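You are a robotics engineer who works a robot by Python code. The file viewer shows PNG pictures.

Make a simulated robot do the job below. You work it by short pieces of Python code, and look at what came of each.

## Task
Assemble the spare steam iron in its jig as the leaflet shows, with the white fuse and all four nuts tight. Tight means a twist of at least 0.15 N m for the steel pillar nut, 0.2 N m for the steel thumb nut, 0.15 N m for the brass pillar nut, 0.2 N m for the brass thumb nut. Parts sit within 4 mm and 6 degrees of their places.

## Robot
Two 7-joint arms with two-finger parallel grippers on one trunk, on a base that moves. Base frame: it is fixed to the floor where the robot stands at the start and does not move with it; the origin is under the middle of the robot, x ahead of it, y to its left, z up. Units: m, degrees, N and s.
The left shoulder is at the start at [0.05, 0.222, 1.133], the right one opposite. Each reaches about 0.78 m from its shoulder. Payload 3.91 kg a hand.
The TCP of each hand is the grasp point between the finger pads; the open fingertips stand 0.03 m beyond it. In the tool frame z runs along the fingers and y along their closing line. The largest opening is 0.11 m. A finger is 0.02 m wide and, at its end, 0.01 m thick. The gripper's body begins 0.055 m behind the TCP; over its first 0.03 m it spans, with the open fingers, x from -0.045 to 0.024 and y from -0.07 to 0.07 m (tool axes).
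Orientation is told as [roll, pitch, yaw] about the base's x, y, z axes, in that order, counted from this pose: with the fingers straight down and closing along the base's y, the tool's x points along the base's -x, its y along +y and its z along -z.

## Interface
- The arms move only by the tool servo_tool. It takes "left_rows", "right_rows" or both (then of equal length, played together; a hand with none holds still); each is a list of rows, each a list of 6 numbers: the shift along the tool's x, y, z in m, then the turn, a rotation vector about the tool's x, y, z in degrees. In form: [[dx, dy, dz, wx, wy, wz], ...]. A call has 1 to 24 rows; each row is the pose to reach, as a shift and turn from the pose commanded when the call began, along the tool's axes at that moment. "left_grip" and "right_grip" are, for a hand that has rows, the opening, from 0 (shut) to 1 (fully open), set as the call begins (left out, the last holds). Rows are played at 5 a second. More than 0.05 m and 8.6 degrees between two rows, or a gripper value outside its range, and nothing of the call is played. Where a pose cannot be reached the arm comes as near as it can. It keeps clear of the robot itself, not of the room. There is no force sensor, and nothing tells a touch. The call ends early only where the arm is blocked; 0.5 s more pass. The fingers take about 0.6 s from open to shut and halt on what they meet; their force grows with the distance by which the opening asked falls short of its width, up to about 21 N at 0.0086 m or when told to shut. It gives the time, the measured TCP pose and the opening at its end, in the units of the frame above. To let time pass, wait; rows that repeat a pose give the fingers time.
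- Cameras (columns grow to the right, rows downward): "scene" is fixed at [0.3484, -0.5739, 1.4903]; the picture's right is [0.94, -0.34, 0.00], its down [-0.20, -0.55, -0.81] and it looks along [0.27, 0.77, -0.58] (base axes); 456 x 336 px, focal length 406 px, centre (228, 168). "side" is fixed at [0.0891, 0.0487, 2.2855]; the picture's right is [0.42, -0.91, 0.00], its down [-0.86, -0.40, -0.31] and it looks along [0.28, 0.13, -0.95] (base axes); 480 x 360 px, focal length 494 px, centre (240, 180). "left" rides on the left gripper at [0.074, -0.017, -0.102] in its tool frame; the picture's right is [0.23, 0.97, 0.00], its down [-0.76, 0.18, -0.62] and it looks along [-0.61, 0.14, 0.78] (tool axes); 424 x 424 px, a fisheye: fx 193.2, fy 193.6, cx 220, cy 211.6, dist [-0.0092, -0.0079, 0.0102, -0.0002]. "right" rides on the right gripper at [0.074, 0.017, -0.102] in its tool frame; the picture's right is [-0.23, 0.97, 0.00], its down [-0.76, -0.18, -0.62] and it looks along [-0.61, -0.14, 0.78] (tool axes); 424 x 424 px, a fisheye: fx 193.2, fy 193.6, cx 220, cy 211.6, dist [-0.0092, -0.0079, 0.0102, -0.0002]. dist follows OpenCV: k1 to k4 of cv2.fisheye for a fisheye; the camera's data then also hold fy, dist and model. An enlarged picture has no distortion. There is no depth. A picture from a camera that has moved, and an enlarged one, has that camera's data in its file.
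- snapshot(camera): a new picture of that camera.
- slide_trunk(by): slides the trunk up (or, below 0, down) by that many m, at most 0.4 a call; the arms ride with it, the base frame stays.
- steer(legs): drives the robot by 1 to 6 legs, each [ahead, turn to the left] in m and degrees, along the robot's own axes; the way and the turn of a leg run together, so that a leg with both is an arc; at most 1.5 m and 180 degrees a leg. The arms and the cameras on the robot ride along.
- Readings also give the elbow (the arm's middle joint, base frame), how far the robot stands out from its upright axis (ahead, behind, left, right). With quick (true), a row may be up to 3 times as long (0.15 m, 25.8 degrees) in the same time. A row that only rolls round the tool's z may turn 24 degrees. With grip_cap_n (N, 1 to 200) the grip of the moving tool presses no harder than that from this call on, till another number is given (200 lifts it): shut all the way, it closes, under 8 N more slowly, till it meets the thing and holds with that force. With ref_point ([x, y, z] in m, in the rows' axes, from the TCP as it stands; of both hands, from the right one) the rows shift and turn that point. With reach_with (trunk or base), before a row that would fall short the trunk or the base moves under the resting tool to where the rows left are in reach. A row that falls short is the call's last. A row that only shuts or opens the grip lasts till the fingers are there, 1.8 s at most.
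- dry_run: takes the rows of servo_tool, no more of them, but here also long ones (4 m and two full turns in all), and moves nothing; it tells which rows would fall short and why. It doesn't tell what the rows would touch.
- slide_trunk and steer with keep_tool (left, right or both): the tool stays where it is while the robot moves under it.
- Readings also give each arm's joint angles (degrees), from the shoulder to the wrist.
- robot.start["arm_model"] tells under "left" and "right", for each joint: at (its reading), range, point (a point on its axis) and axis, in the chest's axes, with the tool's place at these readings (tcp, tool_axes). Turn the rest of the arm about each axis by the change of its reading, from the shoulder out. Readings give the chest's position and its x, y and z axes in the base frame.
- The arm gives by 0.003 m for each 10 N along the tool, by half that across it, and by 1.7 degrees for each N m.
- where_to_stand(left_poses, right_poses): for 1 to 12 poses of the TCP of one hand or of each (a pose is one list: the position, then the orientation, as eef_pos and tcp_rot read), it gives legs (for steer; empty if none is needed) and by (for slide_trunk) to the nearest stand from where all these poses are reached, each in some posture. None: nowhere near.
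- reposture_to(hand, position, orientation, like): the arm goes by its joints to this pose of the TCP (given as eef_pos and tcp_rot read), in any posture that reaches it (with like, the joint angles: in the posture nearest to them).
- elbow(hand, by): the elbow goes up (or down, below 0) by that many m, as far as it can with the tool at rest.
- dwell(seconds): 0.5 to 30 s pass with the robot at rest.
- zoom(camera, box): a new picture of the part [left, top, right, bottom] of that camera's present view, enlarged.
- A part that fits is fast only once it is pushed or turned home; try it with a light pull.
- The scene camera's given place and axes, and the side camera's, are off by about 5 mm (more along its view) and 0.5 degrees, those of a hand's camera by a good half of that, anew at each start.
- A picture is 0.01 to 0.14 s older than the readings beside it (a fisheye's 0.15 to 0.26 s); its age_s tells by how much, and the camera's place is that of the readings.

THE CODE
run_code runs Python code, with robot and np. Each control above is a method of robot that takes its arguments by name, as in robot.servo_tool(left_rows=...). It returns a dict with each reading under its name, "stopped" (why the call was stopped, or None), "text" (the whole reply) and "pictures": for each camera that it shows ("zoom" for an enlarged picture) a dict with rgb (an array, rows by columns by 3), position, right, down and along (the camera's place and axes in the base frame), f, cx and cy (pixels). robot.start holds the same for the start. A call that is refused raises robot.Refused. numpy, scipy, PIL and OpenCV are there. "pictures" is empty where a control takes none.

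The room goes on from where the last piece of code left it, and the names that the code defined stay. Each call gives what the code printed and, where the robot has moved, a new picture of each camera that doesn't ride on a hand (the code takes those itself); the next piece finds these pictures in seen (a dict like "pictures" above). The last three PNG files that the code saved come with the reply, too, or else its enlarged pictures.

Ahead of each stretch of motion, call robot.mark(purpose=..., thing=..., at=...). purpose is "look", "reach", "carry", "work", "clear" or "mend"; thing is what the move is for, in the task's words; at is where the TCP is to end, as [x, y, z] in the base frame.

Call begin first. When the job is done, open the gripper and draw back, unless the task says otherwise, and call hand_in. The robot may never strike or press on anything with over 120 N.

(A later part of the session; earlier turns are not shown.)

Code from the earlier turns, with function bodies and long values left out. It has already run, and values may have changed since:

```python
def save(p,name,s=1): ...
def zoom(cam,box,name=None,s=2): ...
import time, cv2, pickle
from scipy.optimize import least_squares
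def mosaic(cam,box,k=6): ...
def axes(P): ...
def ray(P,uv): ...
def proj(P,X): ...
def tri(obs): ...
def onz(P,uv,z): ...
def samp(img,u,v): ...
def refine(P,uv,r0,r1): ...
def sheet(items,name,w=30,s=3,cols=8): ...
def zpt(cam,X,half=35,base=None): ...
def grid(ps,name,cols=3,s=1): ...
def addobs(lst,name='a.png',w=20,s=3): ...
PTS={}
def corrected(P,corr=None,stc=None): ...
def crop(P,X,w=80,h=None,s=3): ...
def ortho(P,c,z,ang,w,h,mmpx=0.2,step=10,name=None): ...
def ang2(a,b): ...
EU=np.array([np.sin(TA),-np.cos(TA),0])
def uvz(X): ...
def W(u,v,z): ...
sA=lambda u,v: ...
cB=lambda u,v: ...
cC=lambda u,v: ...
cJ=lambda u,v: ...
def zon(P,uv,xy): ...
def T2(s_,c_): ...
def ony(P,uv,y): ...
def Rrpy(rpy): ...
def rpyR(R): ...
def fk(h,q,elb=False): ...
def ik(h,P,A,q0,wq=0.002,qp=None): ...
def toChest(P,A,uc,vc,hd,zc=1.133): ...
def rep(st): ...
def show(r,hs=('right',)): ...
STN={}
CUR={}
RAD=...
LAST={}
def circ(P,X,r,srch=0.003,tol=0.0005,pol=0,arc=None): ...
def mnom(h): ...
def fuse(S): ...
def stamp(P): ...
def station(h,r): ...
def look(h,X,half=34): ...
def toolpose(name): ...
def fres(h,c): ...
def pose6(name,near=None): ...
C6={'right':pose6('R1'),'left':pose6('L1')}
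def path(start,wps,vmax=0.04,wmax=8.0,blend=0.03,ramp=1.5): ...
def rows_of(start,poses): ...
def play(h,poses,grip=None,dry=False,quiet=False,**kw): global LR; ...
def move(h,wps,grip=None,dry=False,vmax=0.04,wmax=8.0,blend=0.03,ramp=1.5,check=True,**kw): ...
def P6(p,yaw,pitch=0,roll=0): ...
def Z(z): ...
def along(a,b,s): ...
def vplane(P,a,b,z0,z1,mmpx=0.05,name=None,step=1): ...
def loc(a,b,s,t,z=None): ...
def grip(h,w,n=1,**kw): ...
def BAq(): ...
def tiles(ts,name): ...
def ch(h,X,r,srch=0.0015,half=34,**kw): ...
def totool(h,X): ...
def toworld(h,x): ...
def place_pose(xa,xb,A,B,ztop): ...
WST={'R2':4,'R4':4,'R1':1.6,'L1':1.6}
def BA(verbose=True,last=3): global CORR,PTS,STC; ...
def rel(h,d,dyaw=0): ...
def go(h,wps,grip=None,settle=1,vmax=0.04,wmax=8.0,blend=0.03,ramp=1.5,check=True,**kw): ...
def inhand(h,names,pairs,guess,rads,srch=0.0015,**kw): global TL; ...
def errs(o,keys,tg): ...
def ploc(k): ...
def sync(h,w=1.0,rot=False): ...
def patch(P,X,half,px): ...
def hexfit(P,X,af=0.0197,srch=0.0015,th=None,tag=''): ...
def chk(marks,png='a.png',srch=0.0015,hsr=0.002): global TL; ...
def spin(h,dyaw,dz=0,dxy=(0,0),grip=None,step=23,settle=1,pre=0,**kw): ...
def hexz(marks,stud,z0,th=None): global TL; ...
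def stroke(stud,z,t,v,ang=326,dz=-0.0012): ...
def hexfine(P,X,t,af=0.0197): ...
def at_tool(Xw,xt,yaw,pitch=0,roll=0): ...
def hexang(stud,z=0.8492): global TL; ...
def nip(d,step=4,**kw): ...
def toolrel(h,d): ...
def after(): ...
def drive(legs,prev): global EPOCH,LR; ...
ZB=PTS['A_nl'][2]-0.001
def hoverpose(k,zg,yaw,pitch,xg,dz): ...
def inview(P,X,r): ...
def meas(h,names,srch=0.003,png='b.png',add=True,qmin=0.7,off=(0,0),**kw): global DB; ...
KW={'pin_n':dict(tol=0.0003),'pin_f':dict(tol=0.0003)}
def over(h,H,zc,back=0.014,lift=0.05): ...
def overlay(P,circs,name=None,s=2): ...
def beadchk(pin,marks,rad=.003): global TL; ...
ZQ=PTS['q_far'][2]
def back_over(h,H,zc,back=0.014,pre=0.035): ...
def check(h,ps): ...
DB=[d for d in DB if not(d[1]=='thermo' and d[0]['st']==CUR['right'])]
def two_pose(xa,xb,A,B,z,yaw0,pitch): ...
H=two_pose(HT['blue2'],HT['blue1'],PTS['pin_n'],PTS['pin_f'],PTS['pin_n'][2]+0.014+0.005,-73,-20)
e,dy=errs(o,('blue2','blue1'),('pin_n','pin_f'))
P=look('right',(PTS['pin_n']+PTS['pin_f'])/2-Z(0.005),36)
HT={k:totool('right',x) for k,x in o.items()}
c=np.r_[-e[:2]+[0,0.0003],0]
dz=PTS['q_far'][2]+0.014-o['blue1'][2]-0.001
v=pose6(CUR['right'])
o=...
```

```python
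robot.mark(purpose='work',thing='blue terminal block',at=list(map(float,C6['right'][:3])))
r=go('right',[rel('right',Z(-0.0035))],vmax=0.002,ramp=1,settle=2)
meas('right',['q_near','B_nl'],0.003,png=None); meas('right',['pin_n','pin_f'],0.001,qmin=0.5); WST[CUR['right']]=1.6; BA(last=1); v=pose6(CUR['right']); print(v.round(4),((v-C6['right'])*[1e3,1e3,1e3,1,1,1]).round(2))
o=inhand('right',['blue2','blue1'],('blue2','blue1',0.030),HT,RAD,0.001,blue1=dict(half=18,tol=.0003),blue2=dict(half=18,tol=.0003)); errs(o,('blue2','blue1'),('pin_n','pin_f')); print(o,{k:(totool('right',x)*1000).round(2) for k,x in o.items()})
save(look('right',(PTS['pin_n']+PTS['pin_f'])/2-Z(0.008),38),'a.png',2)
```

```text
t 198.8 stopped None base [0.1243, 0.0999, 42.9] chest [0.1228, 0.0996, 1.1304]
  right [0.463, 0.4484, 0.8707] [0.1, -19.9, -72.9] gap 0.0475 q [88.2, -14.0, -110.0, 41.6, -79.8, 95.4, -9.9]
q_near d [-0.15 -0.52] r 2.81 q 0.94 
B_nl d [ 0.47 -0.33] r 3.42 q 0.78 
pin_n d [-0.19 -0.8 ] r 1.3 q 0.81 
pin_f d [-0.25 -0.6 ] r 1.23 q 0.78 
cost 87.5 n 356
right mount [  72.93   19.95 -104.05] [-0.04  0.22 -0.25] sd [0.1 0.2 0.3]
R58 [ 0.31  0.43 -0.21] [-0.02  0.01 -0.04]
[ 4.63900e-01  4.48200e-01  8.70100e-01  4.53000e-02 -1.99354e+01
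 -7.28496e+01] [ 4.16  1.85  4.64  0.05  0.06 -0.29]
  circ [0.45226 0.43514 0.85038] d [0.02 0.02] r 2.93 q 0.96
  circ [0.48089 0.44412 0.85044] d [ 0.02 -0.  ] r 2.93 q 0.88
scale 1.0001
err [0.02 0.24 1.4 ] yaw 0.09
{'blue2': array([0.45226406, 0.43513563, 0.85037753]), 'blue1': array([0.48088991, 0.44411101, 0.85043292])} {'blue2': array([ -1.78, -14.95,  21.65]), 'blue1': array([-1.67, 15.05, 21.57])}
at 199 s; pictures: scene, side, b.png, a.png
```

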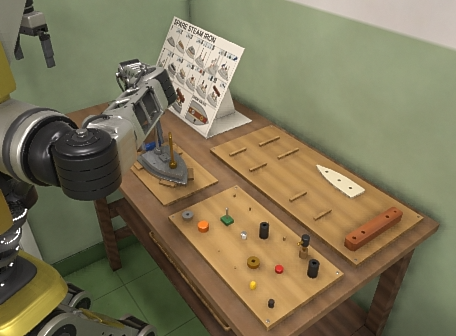

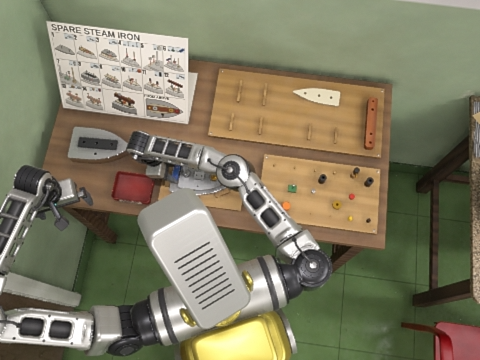

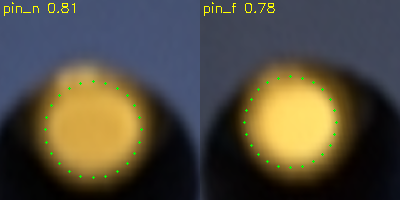

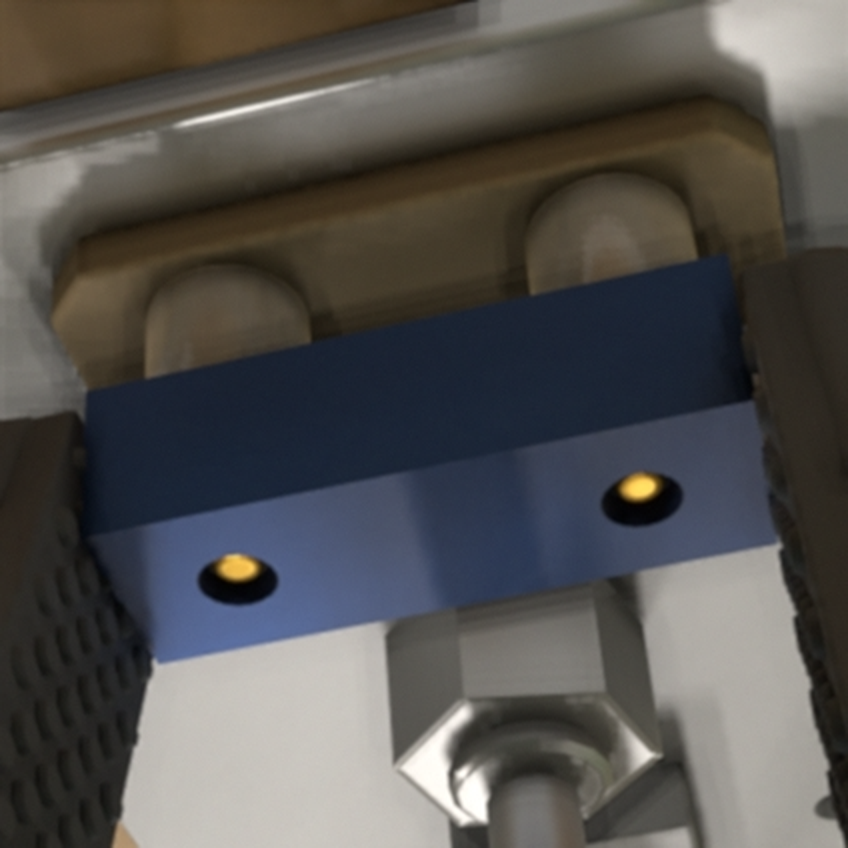

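```python
r=go('right',[rel('right',Z(0.0046+0.002))],vmax=0.003,ramp=1,settle=2)
meas('right',['q_near','B_nl'],0.003,png=None); WST[CUR['right']]=1.6; BA(last=1); v=pose6(CUR['right']); print(v.round(4),((v-C6['right'])*[1e3,1e3,1e3,1,1,1]).round(2))
save(look('right',(PTS['pin_n']+PTS['pin_f'])/2-Z(0.008),38),'a.png',2)
```

```text
t 200.1 stopped None base [0.1243, 0.0999, 42.9] chest [0.1234, 0.1004, 1.1303]
  right [0.4628, 0.4482, 0.8707] [0.2, -19.7, -72.7] gap 0.0475 q [88.5, -13.6, -109.9, 42.4, -79.8, 95.3, -9.5]
q_near d [-0.08 -0.36] r 2.81 q 0.9 
B_nl d [ 0.51 -0.06] r 3.39 q 0.74 
cost 87.6 n 358
right mount [  72.93   19.96 -104.04] [-0.04  0.22 -0.25] sd [0.1 0.2 0.3]
R59 [ 0.1  -0.22 -0.3 ] [ 0.    0.   -0.01]
[  0.4636   0.4475   0.87     0.0835 -19.8024 -72.6985] [ 3.93  1.12 -2.1   0.08  0.2  -0.14]
at 200 s; pictures: scene, side, a.png
```

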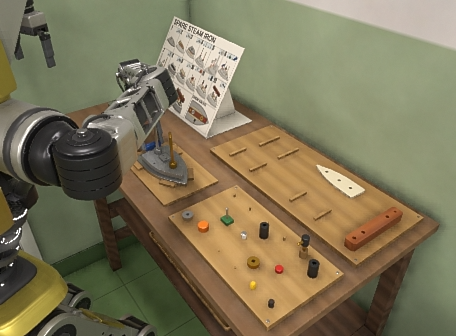

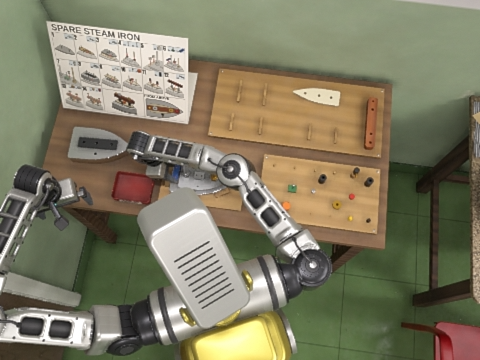

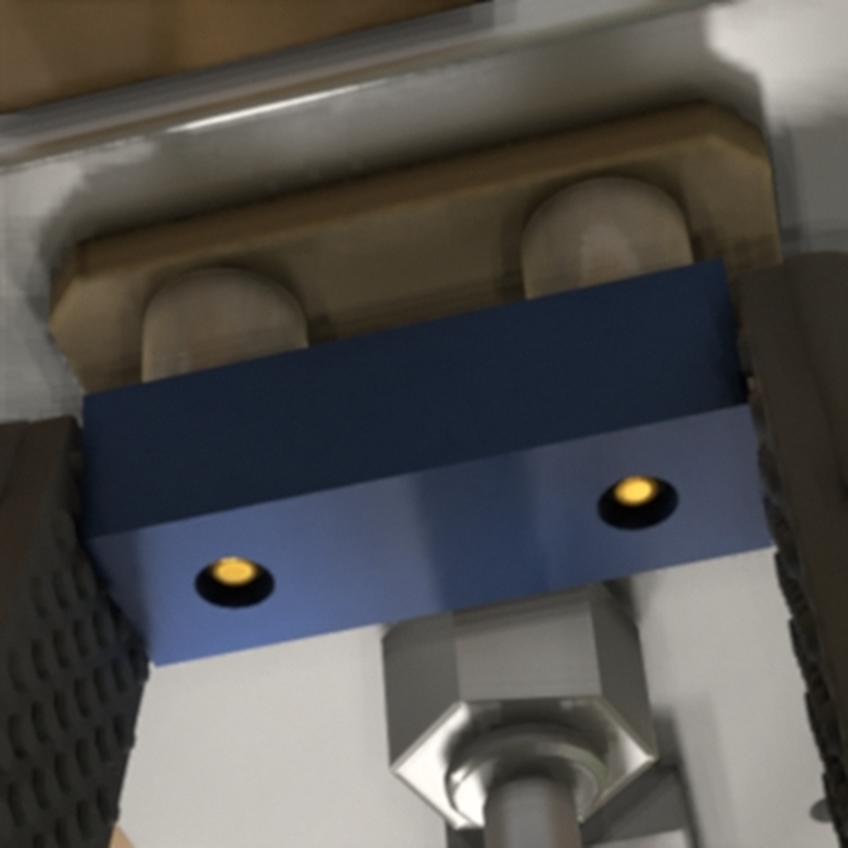

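```python
PTS['bl_n'],PTS['bl_f']=o['blue2'],o['blue1']
robot.mark(purpose='clear',thing='blue terminal block',at=list(map(float,rel('right',Z(0.13))[:3])))
grip('right',0.058,1,quiet=True)
print(PTS['thermo'])
XT=np.array([-0.002,0,0.0255])
H=hoverpose('thermo',ZB+0.0065,-72.7,-4,XT,0.04); H[:3]-=np.array([0.0008,0.001,0.0003])
robot.mark(purpose='reach',thing='green thermostat',at=list(map(float,H[:3]-Z(0.04))))
wps=back_over('right',H,1.0,pre=0.03)
r=go('right',wps,blend=0.025,settle=2)
meas('right',['tn_s','thermo','fuse','sp1','A_nl','A_fl'],0.002); BA(last=1); v=pose6(CUR['right']); print(v.round(4),((v-C6['right'])*[1e3,1e3,1e3,1,1,1]).round(2))
save(STN[CUR['right']]['B'],'c.png',2)
P=look('right',np.r_[PTS['thermo'][:2],ZB+0.012],26)
grid([ortho(P,PTS['thermo'],ZB+0.010,-73,44,40,0.07,2),{'rgb':cv2.resize(P['rgb'],(570,570))}],'a.png',2)
```

```text
[0.57887429 0.09385799 0.85656883]
t 204.3 stopped None base [0.1243, 0.0999, 42.9] chest [0.124, 0.1001, 1.1265]
  right [0.5779, 0.096, 0.8841] [-0.1, -4.1, -72.9] gap 0.0577 q [101.5, 74.7, -114.3, 125.9, -96.2, 81.5, -13.0]
tn_s d [-0.28 -0.89] r 4.29 q 1.0 
thermo d [-0.26 -1.7 ] r 1.61 q 0.94 
fuse d [-0.24 -0.61] r 5.26 q 0.83 
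sp1 d [-0.09  0.2 ] r 4.45 q 0.35 NO
A_nl d [-0.34 -0.96] r 3.29 q 0.85 
A_fl d [-0.23 -0.91] r 3.1 q 1.0 
cost 89.6 n 363
right mount [  72.95   19.96 -104.05] [-0.04  0.22 -0.25] sd [0.1 0.2 0.3]
R60 [ 0.17  0.71 -0.05] [ 0.02 -0.01 -0.01]
[  0.5781   0.0967   0.8845  -0.1348  -4.1505 -72.8301] [ 1.11  0.24  0.05 -0.13 -0.15 -0.13]
at 204 s; pictures: scene, side, b.png, c.png, a.png
```

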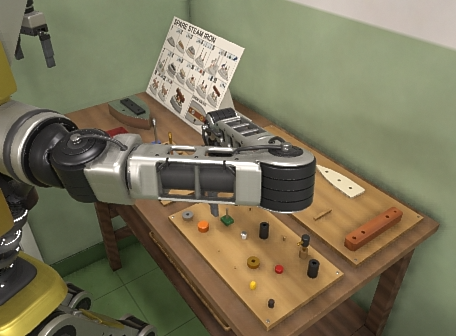

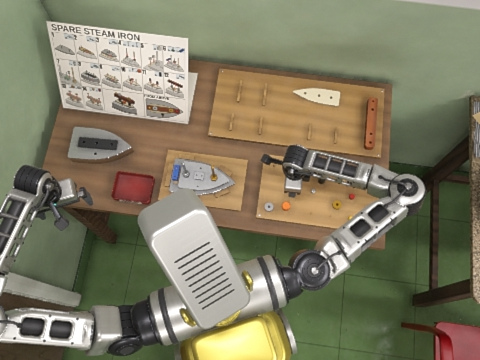

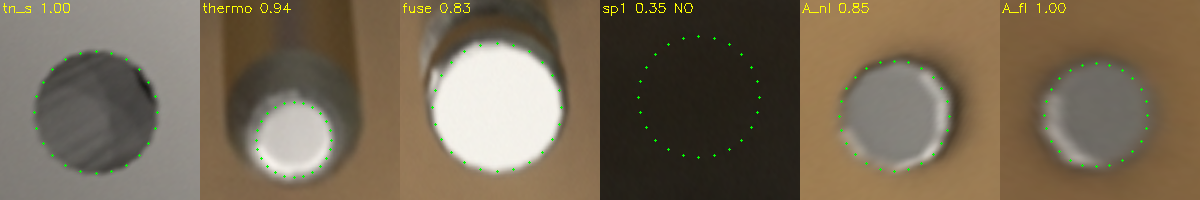

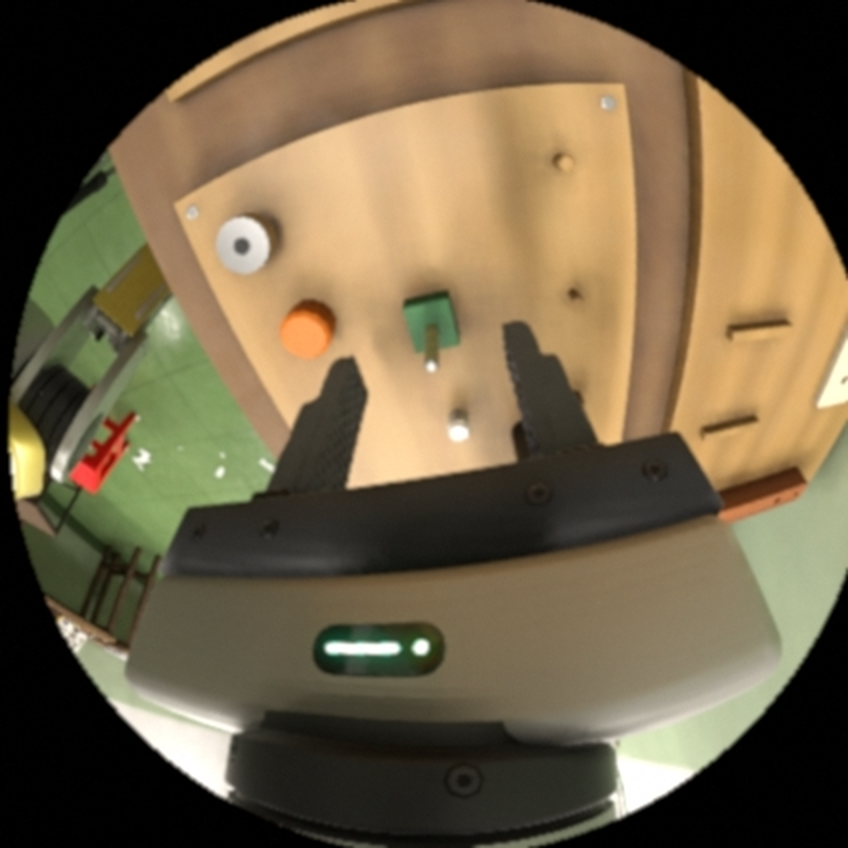

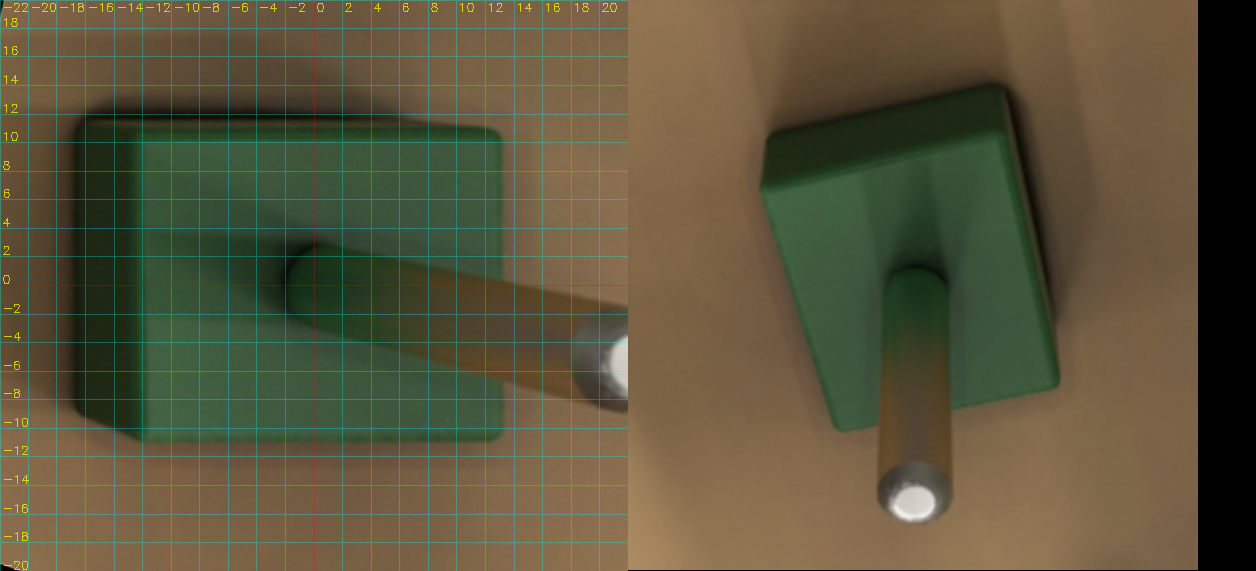

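```python
off=(v-C6['right'])[:3]; print(PTS['thermo'])
G=hoverpose('thermo',ZB+0.0065,-72.85,-3.9,XT,0); G[:3]-=off
r=go('right',[G],grip=0.034,vmax=0.015,settle=0); r=grip('right',0,2); station('right',r)
meas('right',['tn_s','A_nl','A_fl','fuse'],0.0015,png=None); BA(last=1); print(pose6(CUR['right']).round(4),C6['right'].round(4))
RAD['thermo']=.0016
TL=[]; X=ch('right',PTS['thermo'],.0016,half=18,tol=0.0003); HS=totool('right',X); HX=totool('right',np.r_[PTS['thermo'][:2],ZB+0.010]); print(HS*1000,HX*1000); tiles(TL,'b.png')
P=look('right',np.r_[PTS['thermo'][:2],ZB+0.016],30)
grid([ortho(P,PTS['thermo'],ZB+0.010,-73,44,40,0.07,2),{'rgb':cv2.resize(P['rgb'],(570,570))}],'a.png',2)
```

```text
[0.57876868 0.09337333 0.85714462]
t 205.5 stopped None base [0.1243, 0.0998, 42.9] chest [0.1239, 0.0995, 1.1237]
  right [0.5776, 0.0982, 0.8435] [-0.1, -4.0, -73.1] gap 0.0335 q [100.1, 72.4, -120.8, 124.0, -100.4, 74.7, -11.3]
t 206.2 stopped None base [0.1243, 0.0999, 42.9] chest [0.124, 0.0996, 1.1237]
  right [0.5776, 0.0983, 0.8436] [-0.1, -4.0, -73.1] gap 0.0211 q [100.1, 72.4, -120.8, 124.0, -100.4, 74.7, -11.3]
tn_s d [0.02 0.5 ] r 4.3 q 1.0 
A_nl d [-0.04  0.98] r 3.15 q 0.88 
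A_fl d [-0.11  0.79] r 3.16 q 1.0 
fuse d [0.19 0.81] r 5.38 q 0.38 NO
cost 90.8 n 366
right mount [  72.94   19.95 -104.04] [-0.04  0.22 -0.25] sd [0.1 0.2 0.3]
R61 [-0.04 -0.49 -0.05] [-0.01  0.   -0.  ]
[  0.5778   0.0973   0.8447  -0.1581  -4.0061 -73.1289] [  0.5766   0.0967   0.8447   0.      -3.9    -72.85  ]
  circ [0.57884 0.0939  0.85715] d [0.07 0.5 ] r 1.58 q 0.92
[ -4.40156437   0.01629357 -12.18597883] [-2.47250201 -0.10079746 21.94846492]
at 206 s; pictures: scene, side, b.png, a.png
```

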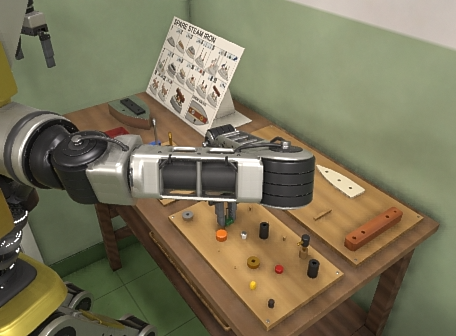

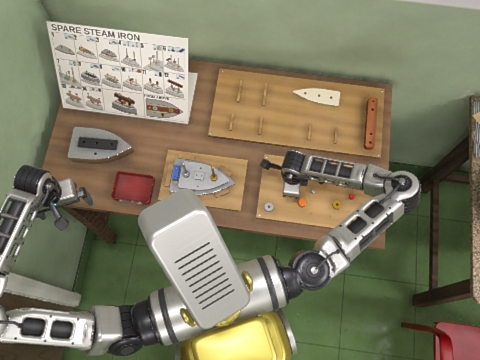

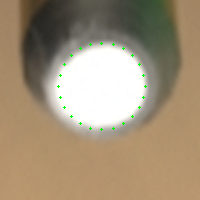

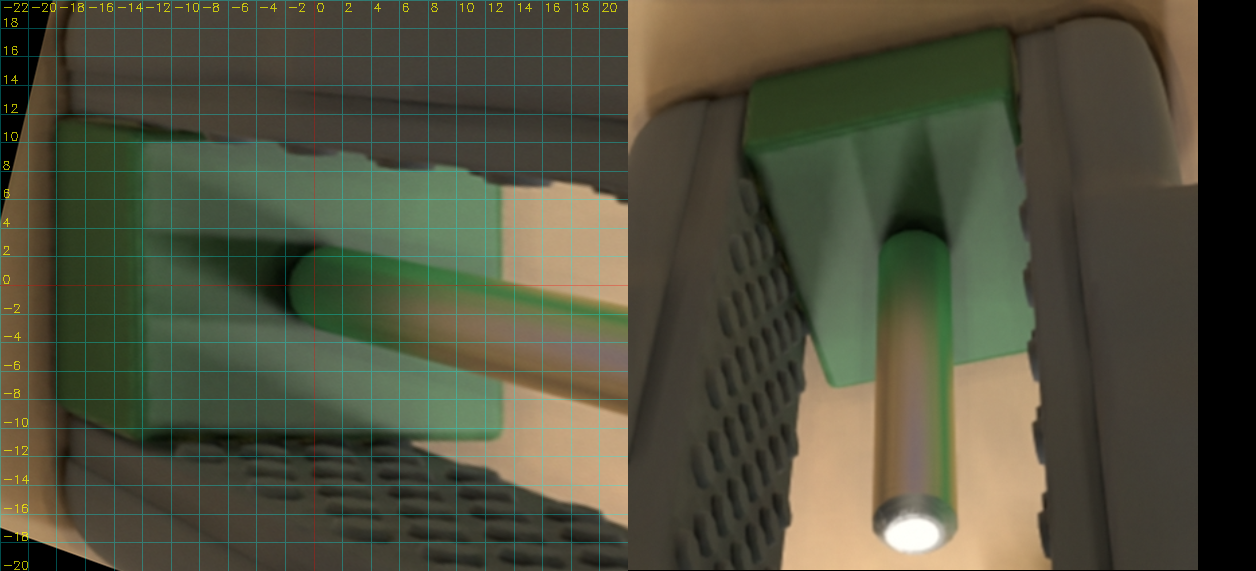

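```python
M=(PTS['q_t1']+PTS['q_t2'])/2; yq=ang2(PTS['st_r'],PTS['st_f']); print(M,ang2(PTS['q_t1'],PTS['q_t2']),yq)
H=at_tool(M+Z(0.010+0.014),HX,yq+0.2,-3.9); H[:3]-=np.array([0.0028,0.0014,0])
robot.mark(purpose='carry',thing='green thermostat',at=list(map(float,H[:3]-Z(0.014))))
up=rel('right',Z(0.06)); a=H.copy(); a[:3]=W(-0.10,uvz(H[:3])[1],1.0); b=H.copy(); b[2]=1.0
r=go('right',[up,a,b,H],blend=0.022,ramp=2,settle=2)
save(STN[CUR['right']]['B'],'c.png',2)
RAD.update(bl_n=.0029,bl_f=.0029)
meas('right',['q_far','q_near','q_t1','pin_n','pin_f','B_nl'],0.003,add=False)
Pz=zpt('scene',M+Z(0.015),22,base=corrected(dict(seen['scene'],cam='scene'))); save(Pz,'a.png',2)
```

```text
[0.48831087 0.37050555 0.84394289] -72.87172033884818 -72.81334664037044
t 209.5 stopped None base [0.1243, 0.0999, 42.9] chest [0.124, 0.0996, 1.1241]
  right [0.4863, 0.3731, 0.8898] [0.0, -4.0, -73.1] gap 0.0211 q [97.6, 15.8, -108.8, 87.1, -81.1, 77.8, 4.9]
q_far d [ 0.27 -0.91] r 2.93 q 1.0 
q_near d [ 0.26 -0.9 ] r 2.9 q 1.0 
q_t1 d [ 0.13 -0.95] r 2.57 q 0.83 
pin_n d [ 0.02 -0.87] r 1.12 q 1.0 
pin_f d [ 0.05 -0.78] r 1.14 q 1.0 
B_nl d [ 0.77 -0.59] r 3.28 q 0.9
at 210 s; pictures: scene, side, c.png, b.png, a.png
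```

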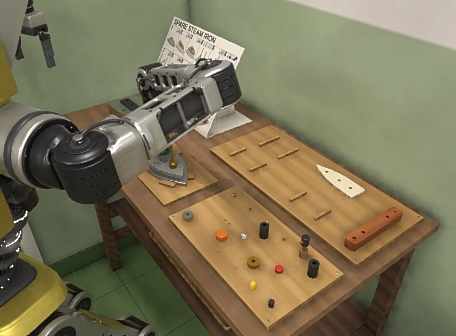

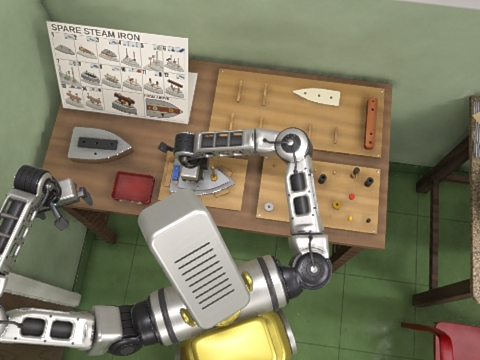

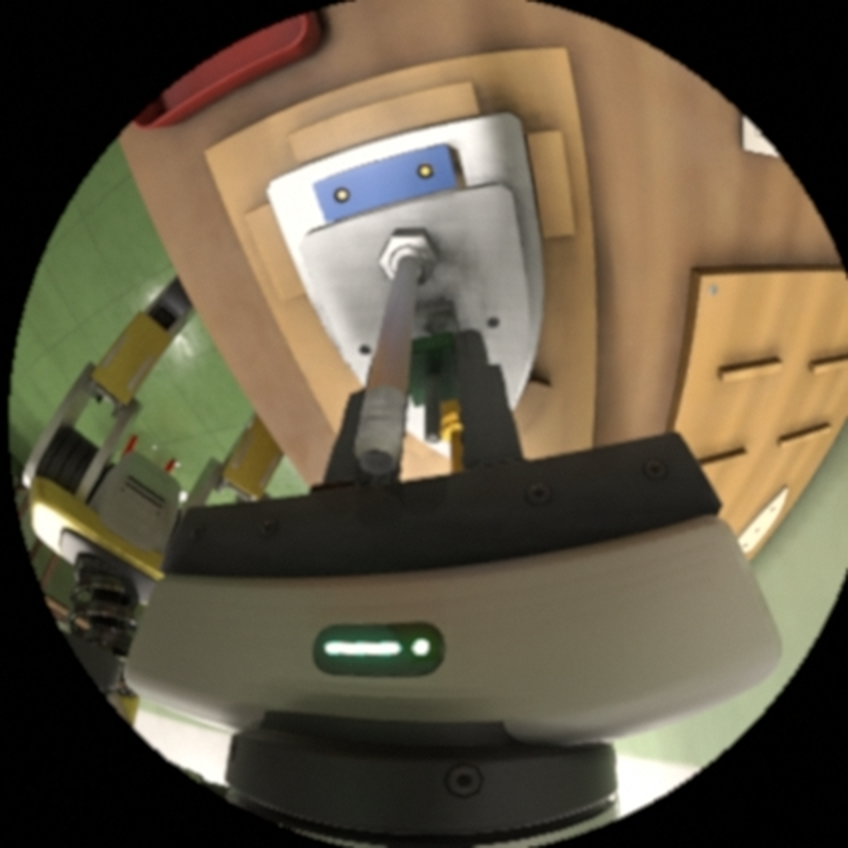

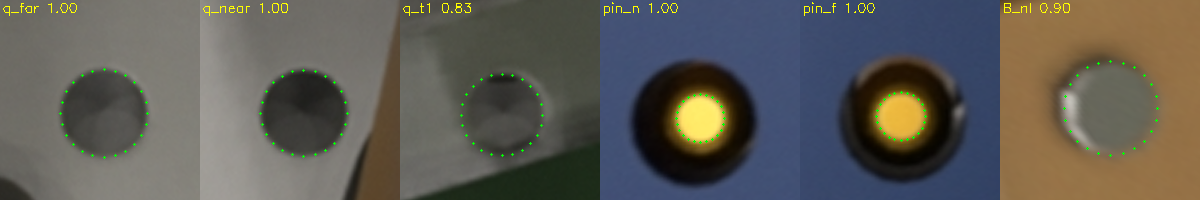

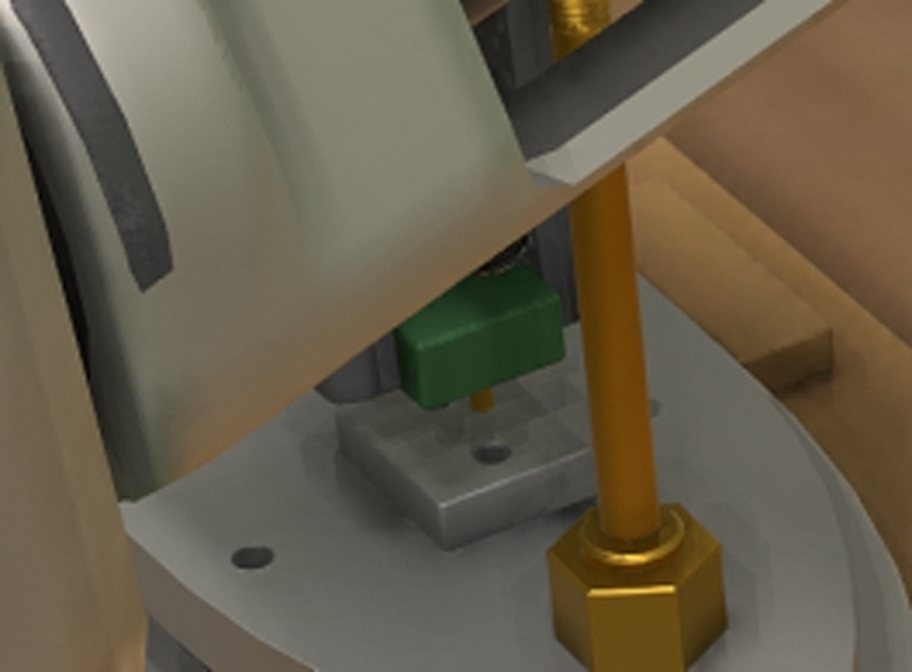

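```python
for k in('q_far','q_near','q_t1','pin_n','pin_f','B_nl'): DB.append(LAST[k])
BA(last=1); v=pose6(CUR['right']); print(v.round(4),((v-C6['right'])*[1e3,1e3,1e3,1,1,1]).round(2))
TL=[]; Xs=ch('right',toworld('right',HS),.0016,half=18,tol=0.0003,srch=0.001); print('shaft in hand',totool('right',Xs)*1000,HS*1000)
M=(PTS['q_t1']+PTS['q_t2'])/2; X=toworld('right',HX); e=X-M; print('err',e*1000,'yaw',v[5]-yq)
P=look('right',X,30); grid([ortho(P,X,X[2],v[5],44,40,0.07,2),{'rgb':TL[0]}],'b.png',2)
Pz['cam']='scene'
overlay(Pz,[(X+np.array([np.cos(np.radians(yq)),np.sin(np.radians(yq)),0])*0.008-Z(z),.0017,(0,255,0)) for z in(0.017,)]+[(PTS['q_t2'],.00255,(255,0,0))],'a.png');
```

```text
cost 93.6 n 372
right mount [  72.95   19.96 -104.05] [-0.04  0.22 -0.25] sd [0.1 0.2 0.3]
R62 [-0.08  0.68 -0.27] [ 0.01  0.02 -0.03]
[ 4.86800e-01  3.73500e-01  8.89300e-01 -5.43000e-02 -3.97890e+00
 -7.31503e+01] [ 2.34  0.55 -0.4  -0.05 -0.08 -0.54]
  circ [0.48814 0.3699  0.90173] d [ 0.32 -0.18] r 1.67 q 0.62
shaft in hand [ -4.66488205   0.27584699 -12.16790934] [ -4.40156437   0.01629357 -12.18597883]
err [-0.51471913 -0.87112947 23.55593294] yaw -0.33690657109407596
at 210 s; pictures: b.png, a.png
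```

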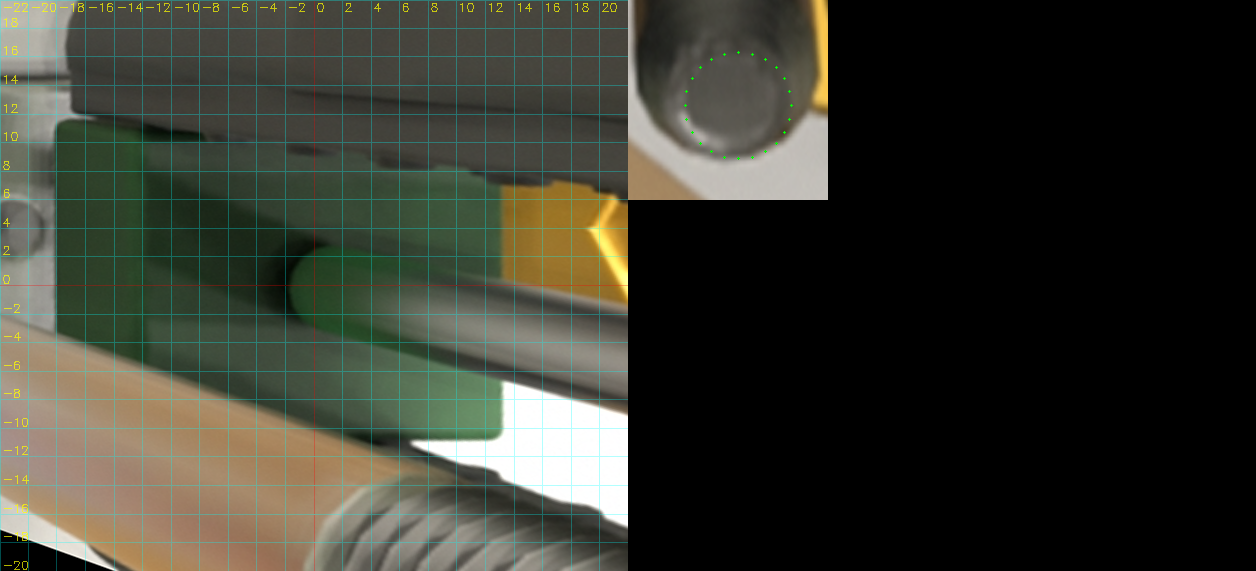

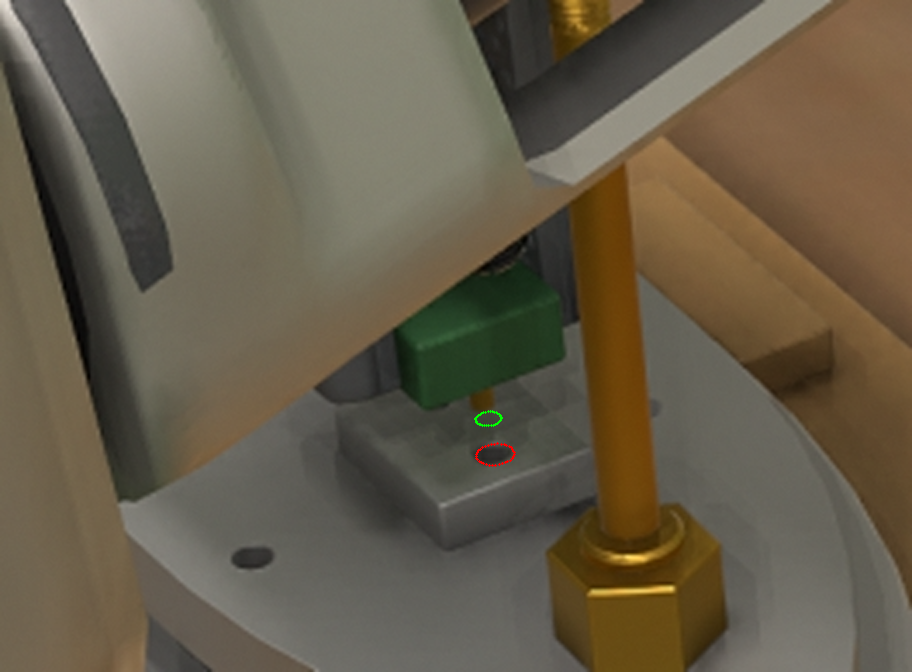

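```python
c=np.r_[-e[:2]+[0,0.0001],0]; dz=-(e[2]-0.010)
r=go('right',[rel('right',c+Z(-0.003),0.3),rel('right',c+Z(dz-0.001),0.3)],vmax=0.003,blend=0.001,ramp=2,settle=2)
def jigchk(marks,srch=0.002,png=None):
    meas('right',marks,srch,png=png); BAq(); v=pose6(CUR['right'],C6['right'][5]); print('pose',v.round(4),'true-cmd',((v-C6['right'])*[1e3,1e3,1e3,1,1,1]).round(2)); return v
v=jigchk(['q_far','q_near','pin_n','pin_f','B_nl']); X=toworld('right',HX); print('err',(X-M)*1000)
def sceneview(X,name='a.png',half=22,cam='scene',s=2):
    B=dict(robot.snapshot(camera=cam)['pictures'][cam],cam=cam); P=zpt(cam,X,half,base=corrected(B)); P['cam']=cam
    if name: save(P,name,s)
    return P
sceneview(M+Z(0.01));
```

```text
t 211.4 stopped None base [0.1243, 0.0998, 42.9] chest [0.1239, 0.0993, 1.1241]
  right [0.4867, 0.3741, 0.8759] [0.1, -4.0, -72.8] gap 0.0211 q [96.1, 15.3, -109.5, 86.3, -82.3, 76.7, 4.3]
q_far d [ 0.23 -0.13] r 2.91 q 1.0 
q_near d [ 0.45 -0.05] r 2.9 q 1.0 
pin_n d [ 0.42 -0.24] r 1.12 q 1.0 
pin_f d [ 0.35 -0.26] r 1.12 q 1.0 
B_nl d [ 0.54 -0.26] r 3.3 q 0.89 
pose [ 4.8730e-01  3.7430e-01  8.7560e-01 -6.7000e-03 -4.0047e+00 -7.2706e+01] true-cmd [ 2.39  0.46  0.45 -0.01 -0.1  -0.39]
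err [0.1067413  0.01839827 9.85512703]
at 211 s; pictures: scene, side, a.png
```

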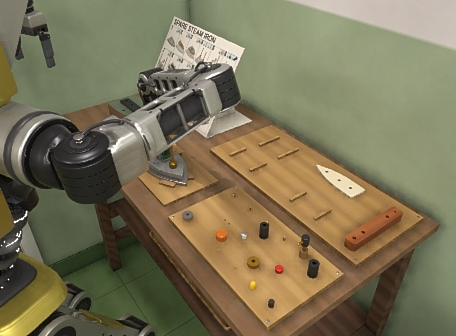

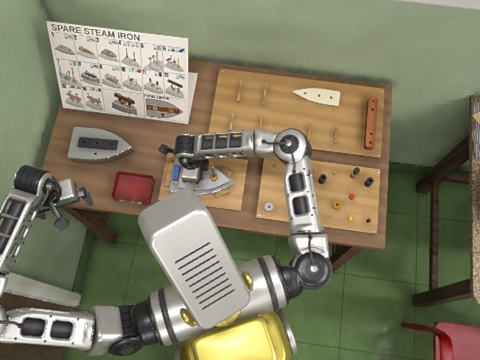

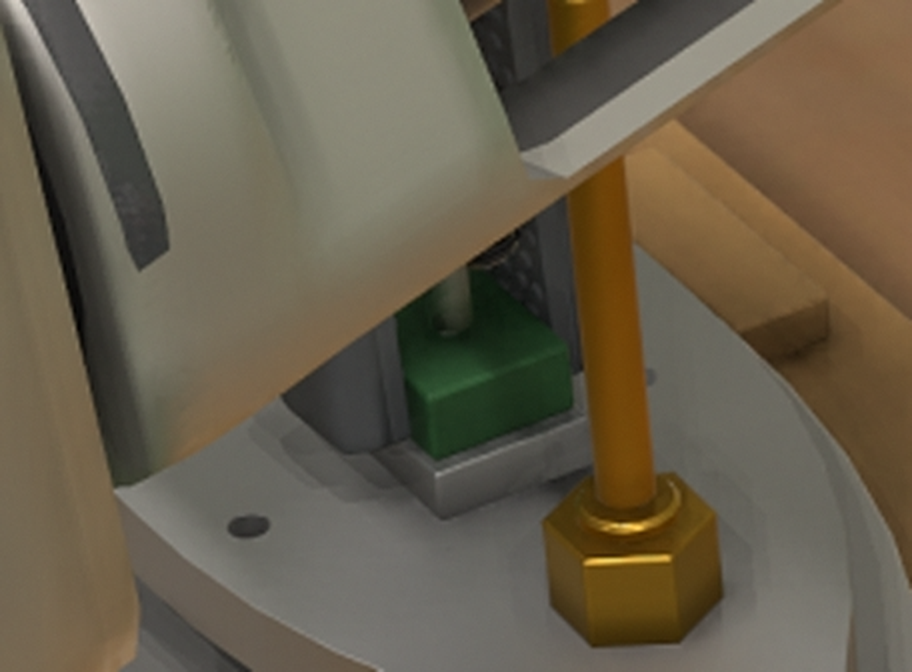

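```python
robot.mark(purpose='work',thing='green thermostat',at=list(map(float,C6['right'][:3])))
r=play('right',[rel('right',Z(z_)) for z_ in(-0.002,-0.0035,-0.0035,-0.0015,0.0005)],quiet=True)
robot.mark(purpose='clear',thing='green thermostat',at=list(map(float,rel('right',Z(0.12))[:3])))
r=grip('right',0.03,2); station('right',r); v=jigchk(['q_far','q_near','pin_n','pin_f','B_nl'])
PTS['shaft']=np.r_[M[:2],M[2]+PTS['thermo'][2]-ZB]; RAD['shaft']=.0016; KW['shaft']=dict(tol=.0003); print(PTS['shaft']); meas('right',['shaft'],0.001,qmin=0.5)
print(PTS['fuse'])
XF=np.array([0,0,0.024])
H=hoverpose('fuse',ZB+0.0105,17,8,XF,0.028); H[:3]-=np.array([0.0006,0.0006,0.0002])
robot.mark(purpose='reach',thing='white fuse',at=list(map(float,H[:3]-Z(0.028))))
b=C6['right'].copy(); b[2]=0.995; c=b.copy(); c[:3]=W(-0.10,uvz(b[:3])[1],0.995); c[4:]=(0,-48); d=H.copy(); d[2]+=0.04; d[:3]-=EU*0.015
r=go('right',[b,c,d,H],blend=0.02,settle=2)
meas('right',['fuse','tn_b','tn_s','sp1','sp2'],0.002); BA(last=1); v=pose6(CUR['right']); print(v.round(4),((v-C6['right'])*[1e3,1e3,1e3,1,1,1]).round(2))
save(STN[CUR['right']]['B'],'c.png',2); save(look('right',PTS['fuse']-Z(0.007),18),'a.png',2)
```

```text
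t 213.6 stopped None base [0.1243, 0.0999, 42.9] chest [0.124, 0.0996, 1.1241]
  right [0.4871, 0.376, 0.8754] [0.0, -4.1, -72.9] gap 0.0297 q [96.0, 15.2, -109.4, 85.9, -82.2, 76.8, 4.1]
q_far d [-0.37 -0.41] r 2.89 q 0.6 NO
q_near d [-0.28 -0.47] r 3.03 q 0.64 NO
pin_n d [-0.49 -0.21] r 1.12 q 1.0 
pin_f d [-0.45 -0.23] r 1.12 q 1.0 
B_nl d [ 0.13 -0.54] r 3.3 q 0.86 
pose [  0.4876   0.3752   0.8757  -0.1261  -4.1938 -72.7807] true-cmd [ 2.66  1.34  0.04 -0.13 -0.29 -0.47]
[0.488316   0.37047788 0.8881999 ]
shaft d [0.28 0.14] r 1.68 q 0.75 
[0.59778936 0.03131661 0.82935272]
t 217.4 stopped None base [0.1243, 0.0999, 42.9] chest [0.124, 0.0995, 1.124]
  right [0.5999, 0.0327, 0.8753] [-0.1, 8.2, 16.4] gap 0.0297 q [94.5, 88.2, -107.1, 119.9, -89.2, 83.3, -122.4]
fuse d [ 0.17 -0.39] r 5.29 q 0.5 NO
tn_b d [-0.04 -0.84] r 4.26 q 1.0 
tn_s d [ 0.38 -0.85] r 4.19 q 1.0 
sp1 d [ 0.19 -0.77] r 4.53 q 0.97 
sp2 d [ 0.5  -1.37] r 4.51 q 0.68 NO
cost 97.4 n 383
right mount [  72.95   19.97 -104.04] [-0.04  0.22 -0.25] sd [0.1 0.2 0.3]
R65 [-0.11  0.6   0.05] [0.03 0.01 0.03]
[ 0.6005  0.0325  0.8753 -0.0437  8.087  16.4821] [ 0.14  0.8   0.27 -0.04  0.09 -0.52]
at 217 s; pictures: scene, side, b.png, c.png, a.png
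```

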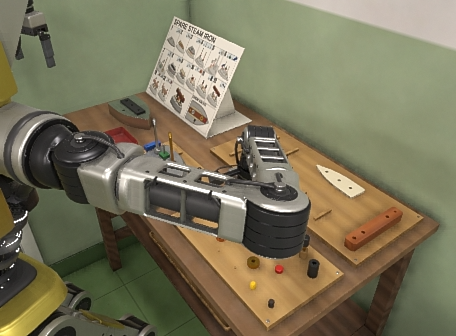

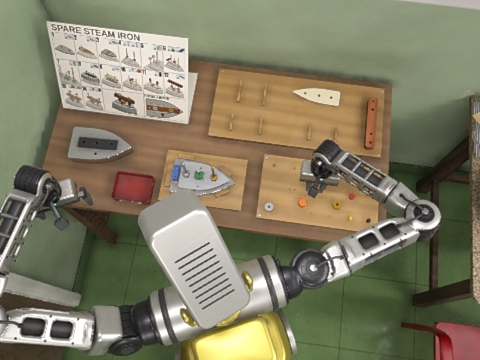

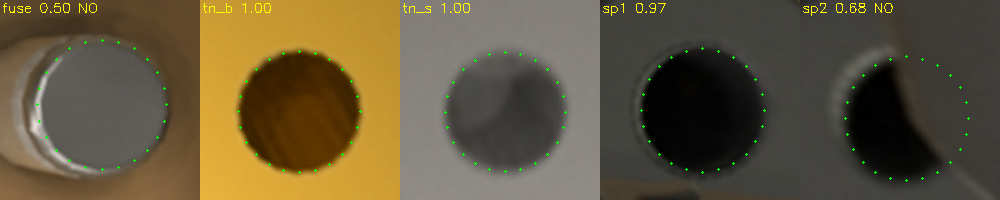

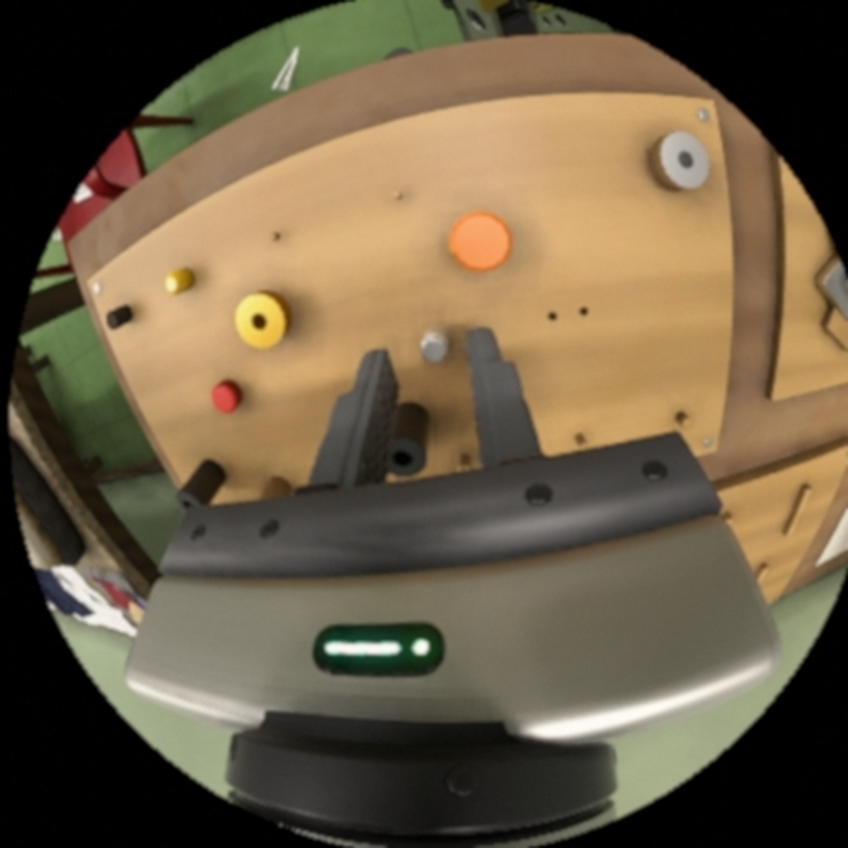

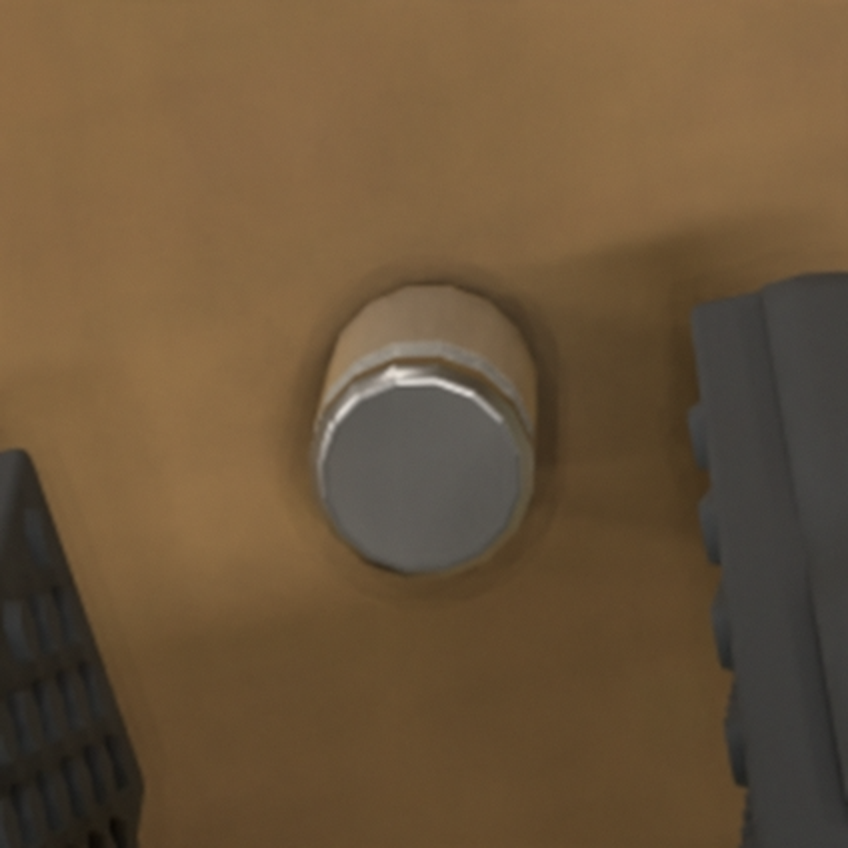

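```python
grid([STN[k]['B'] for k in('R54','R60','R61')],'a.png',3)
P=look('right',W(0.115,0.535,PTS['dial'][2]),34); X0=W(0.115,0.535,PTS['dial'][2])
Q=corrected(STN[CUR['right']]['B'])
from scipy.optimize import fsolve
def fish_onz(Q,uv,z,x0):
    s=least_squares(lambda p:proj(Q,np.r_[p,z])-np.array(uv),x0[:2]); return np.r_[s.x,z]
Xd=fish_onz(Q,(240,121),PTS['dial'][2],X0); print(uvz(Xd),uvz(PTS['dial']))
for k in('R54','R60','R61'): print(k,proj(corrected(STN[k]['B']),PTS['dial']),proj(corrected(STN[k]['B']),Xd))
grid([look('right',Xd,30),look('right',PTS['dial']-Z(0.016),30)],'b.png',2,1.5)
```

```text
[0.11518764 0.53898087 0.82897257] [0.06613314 0.52179931 0.82897257]
R54 [164.32896992 202.92436857] [196.82821281 220.74899824]
R60 [151.93697146 168.71929262] [185.26297783 203.89863916]
R61 [139.51566064 195.41150038] [180.8879016  233.09085384]
at 217 s; pictures: a.png, b.png
```

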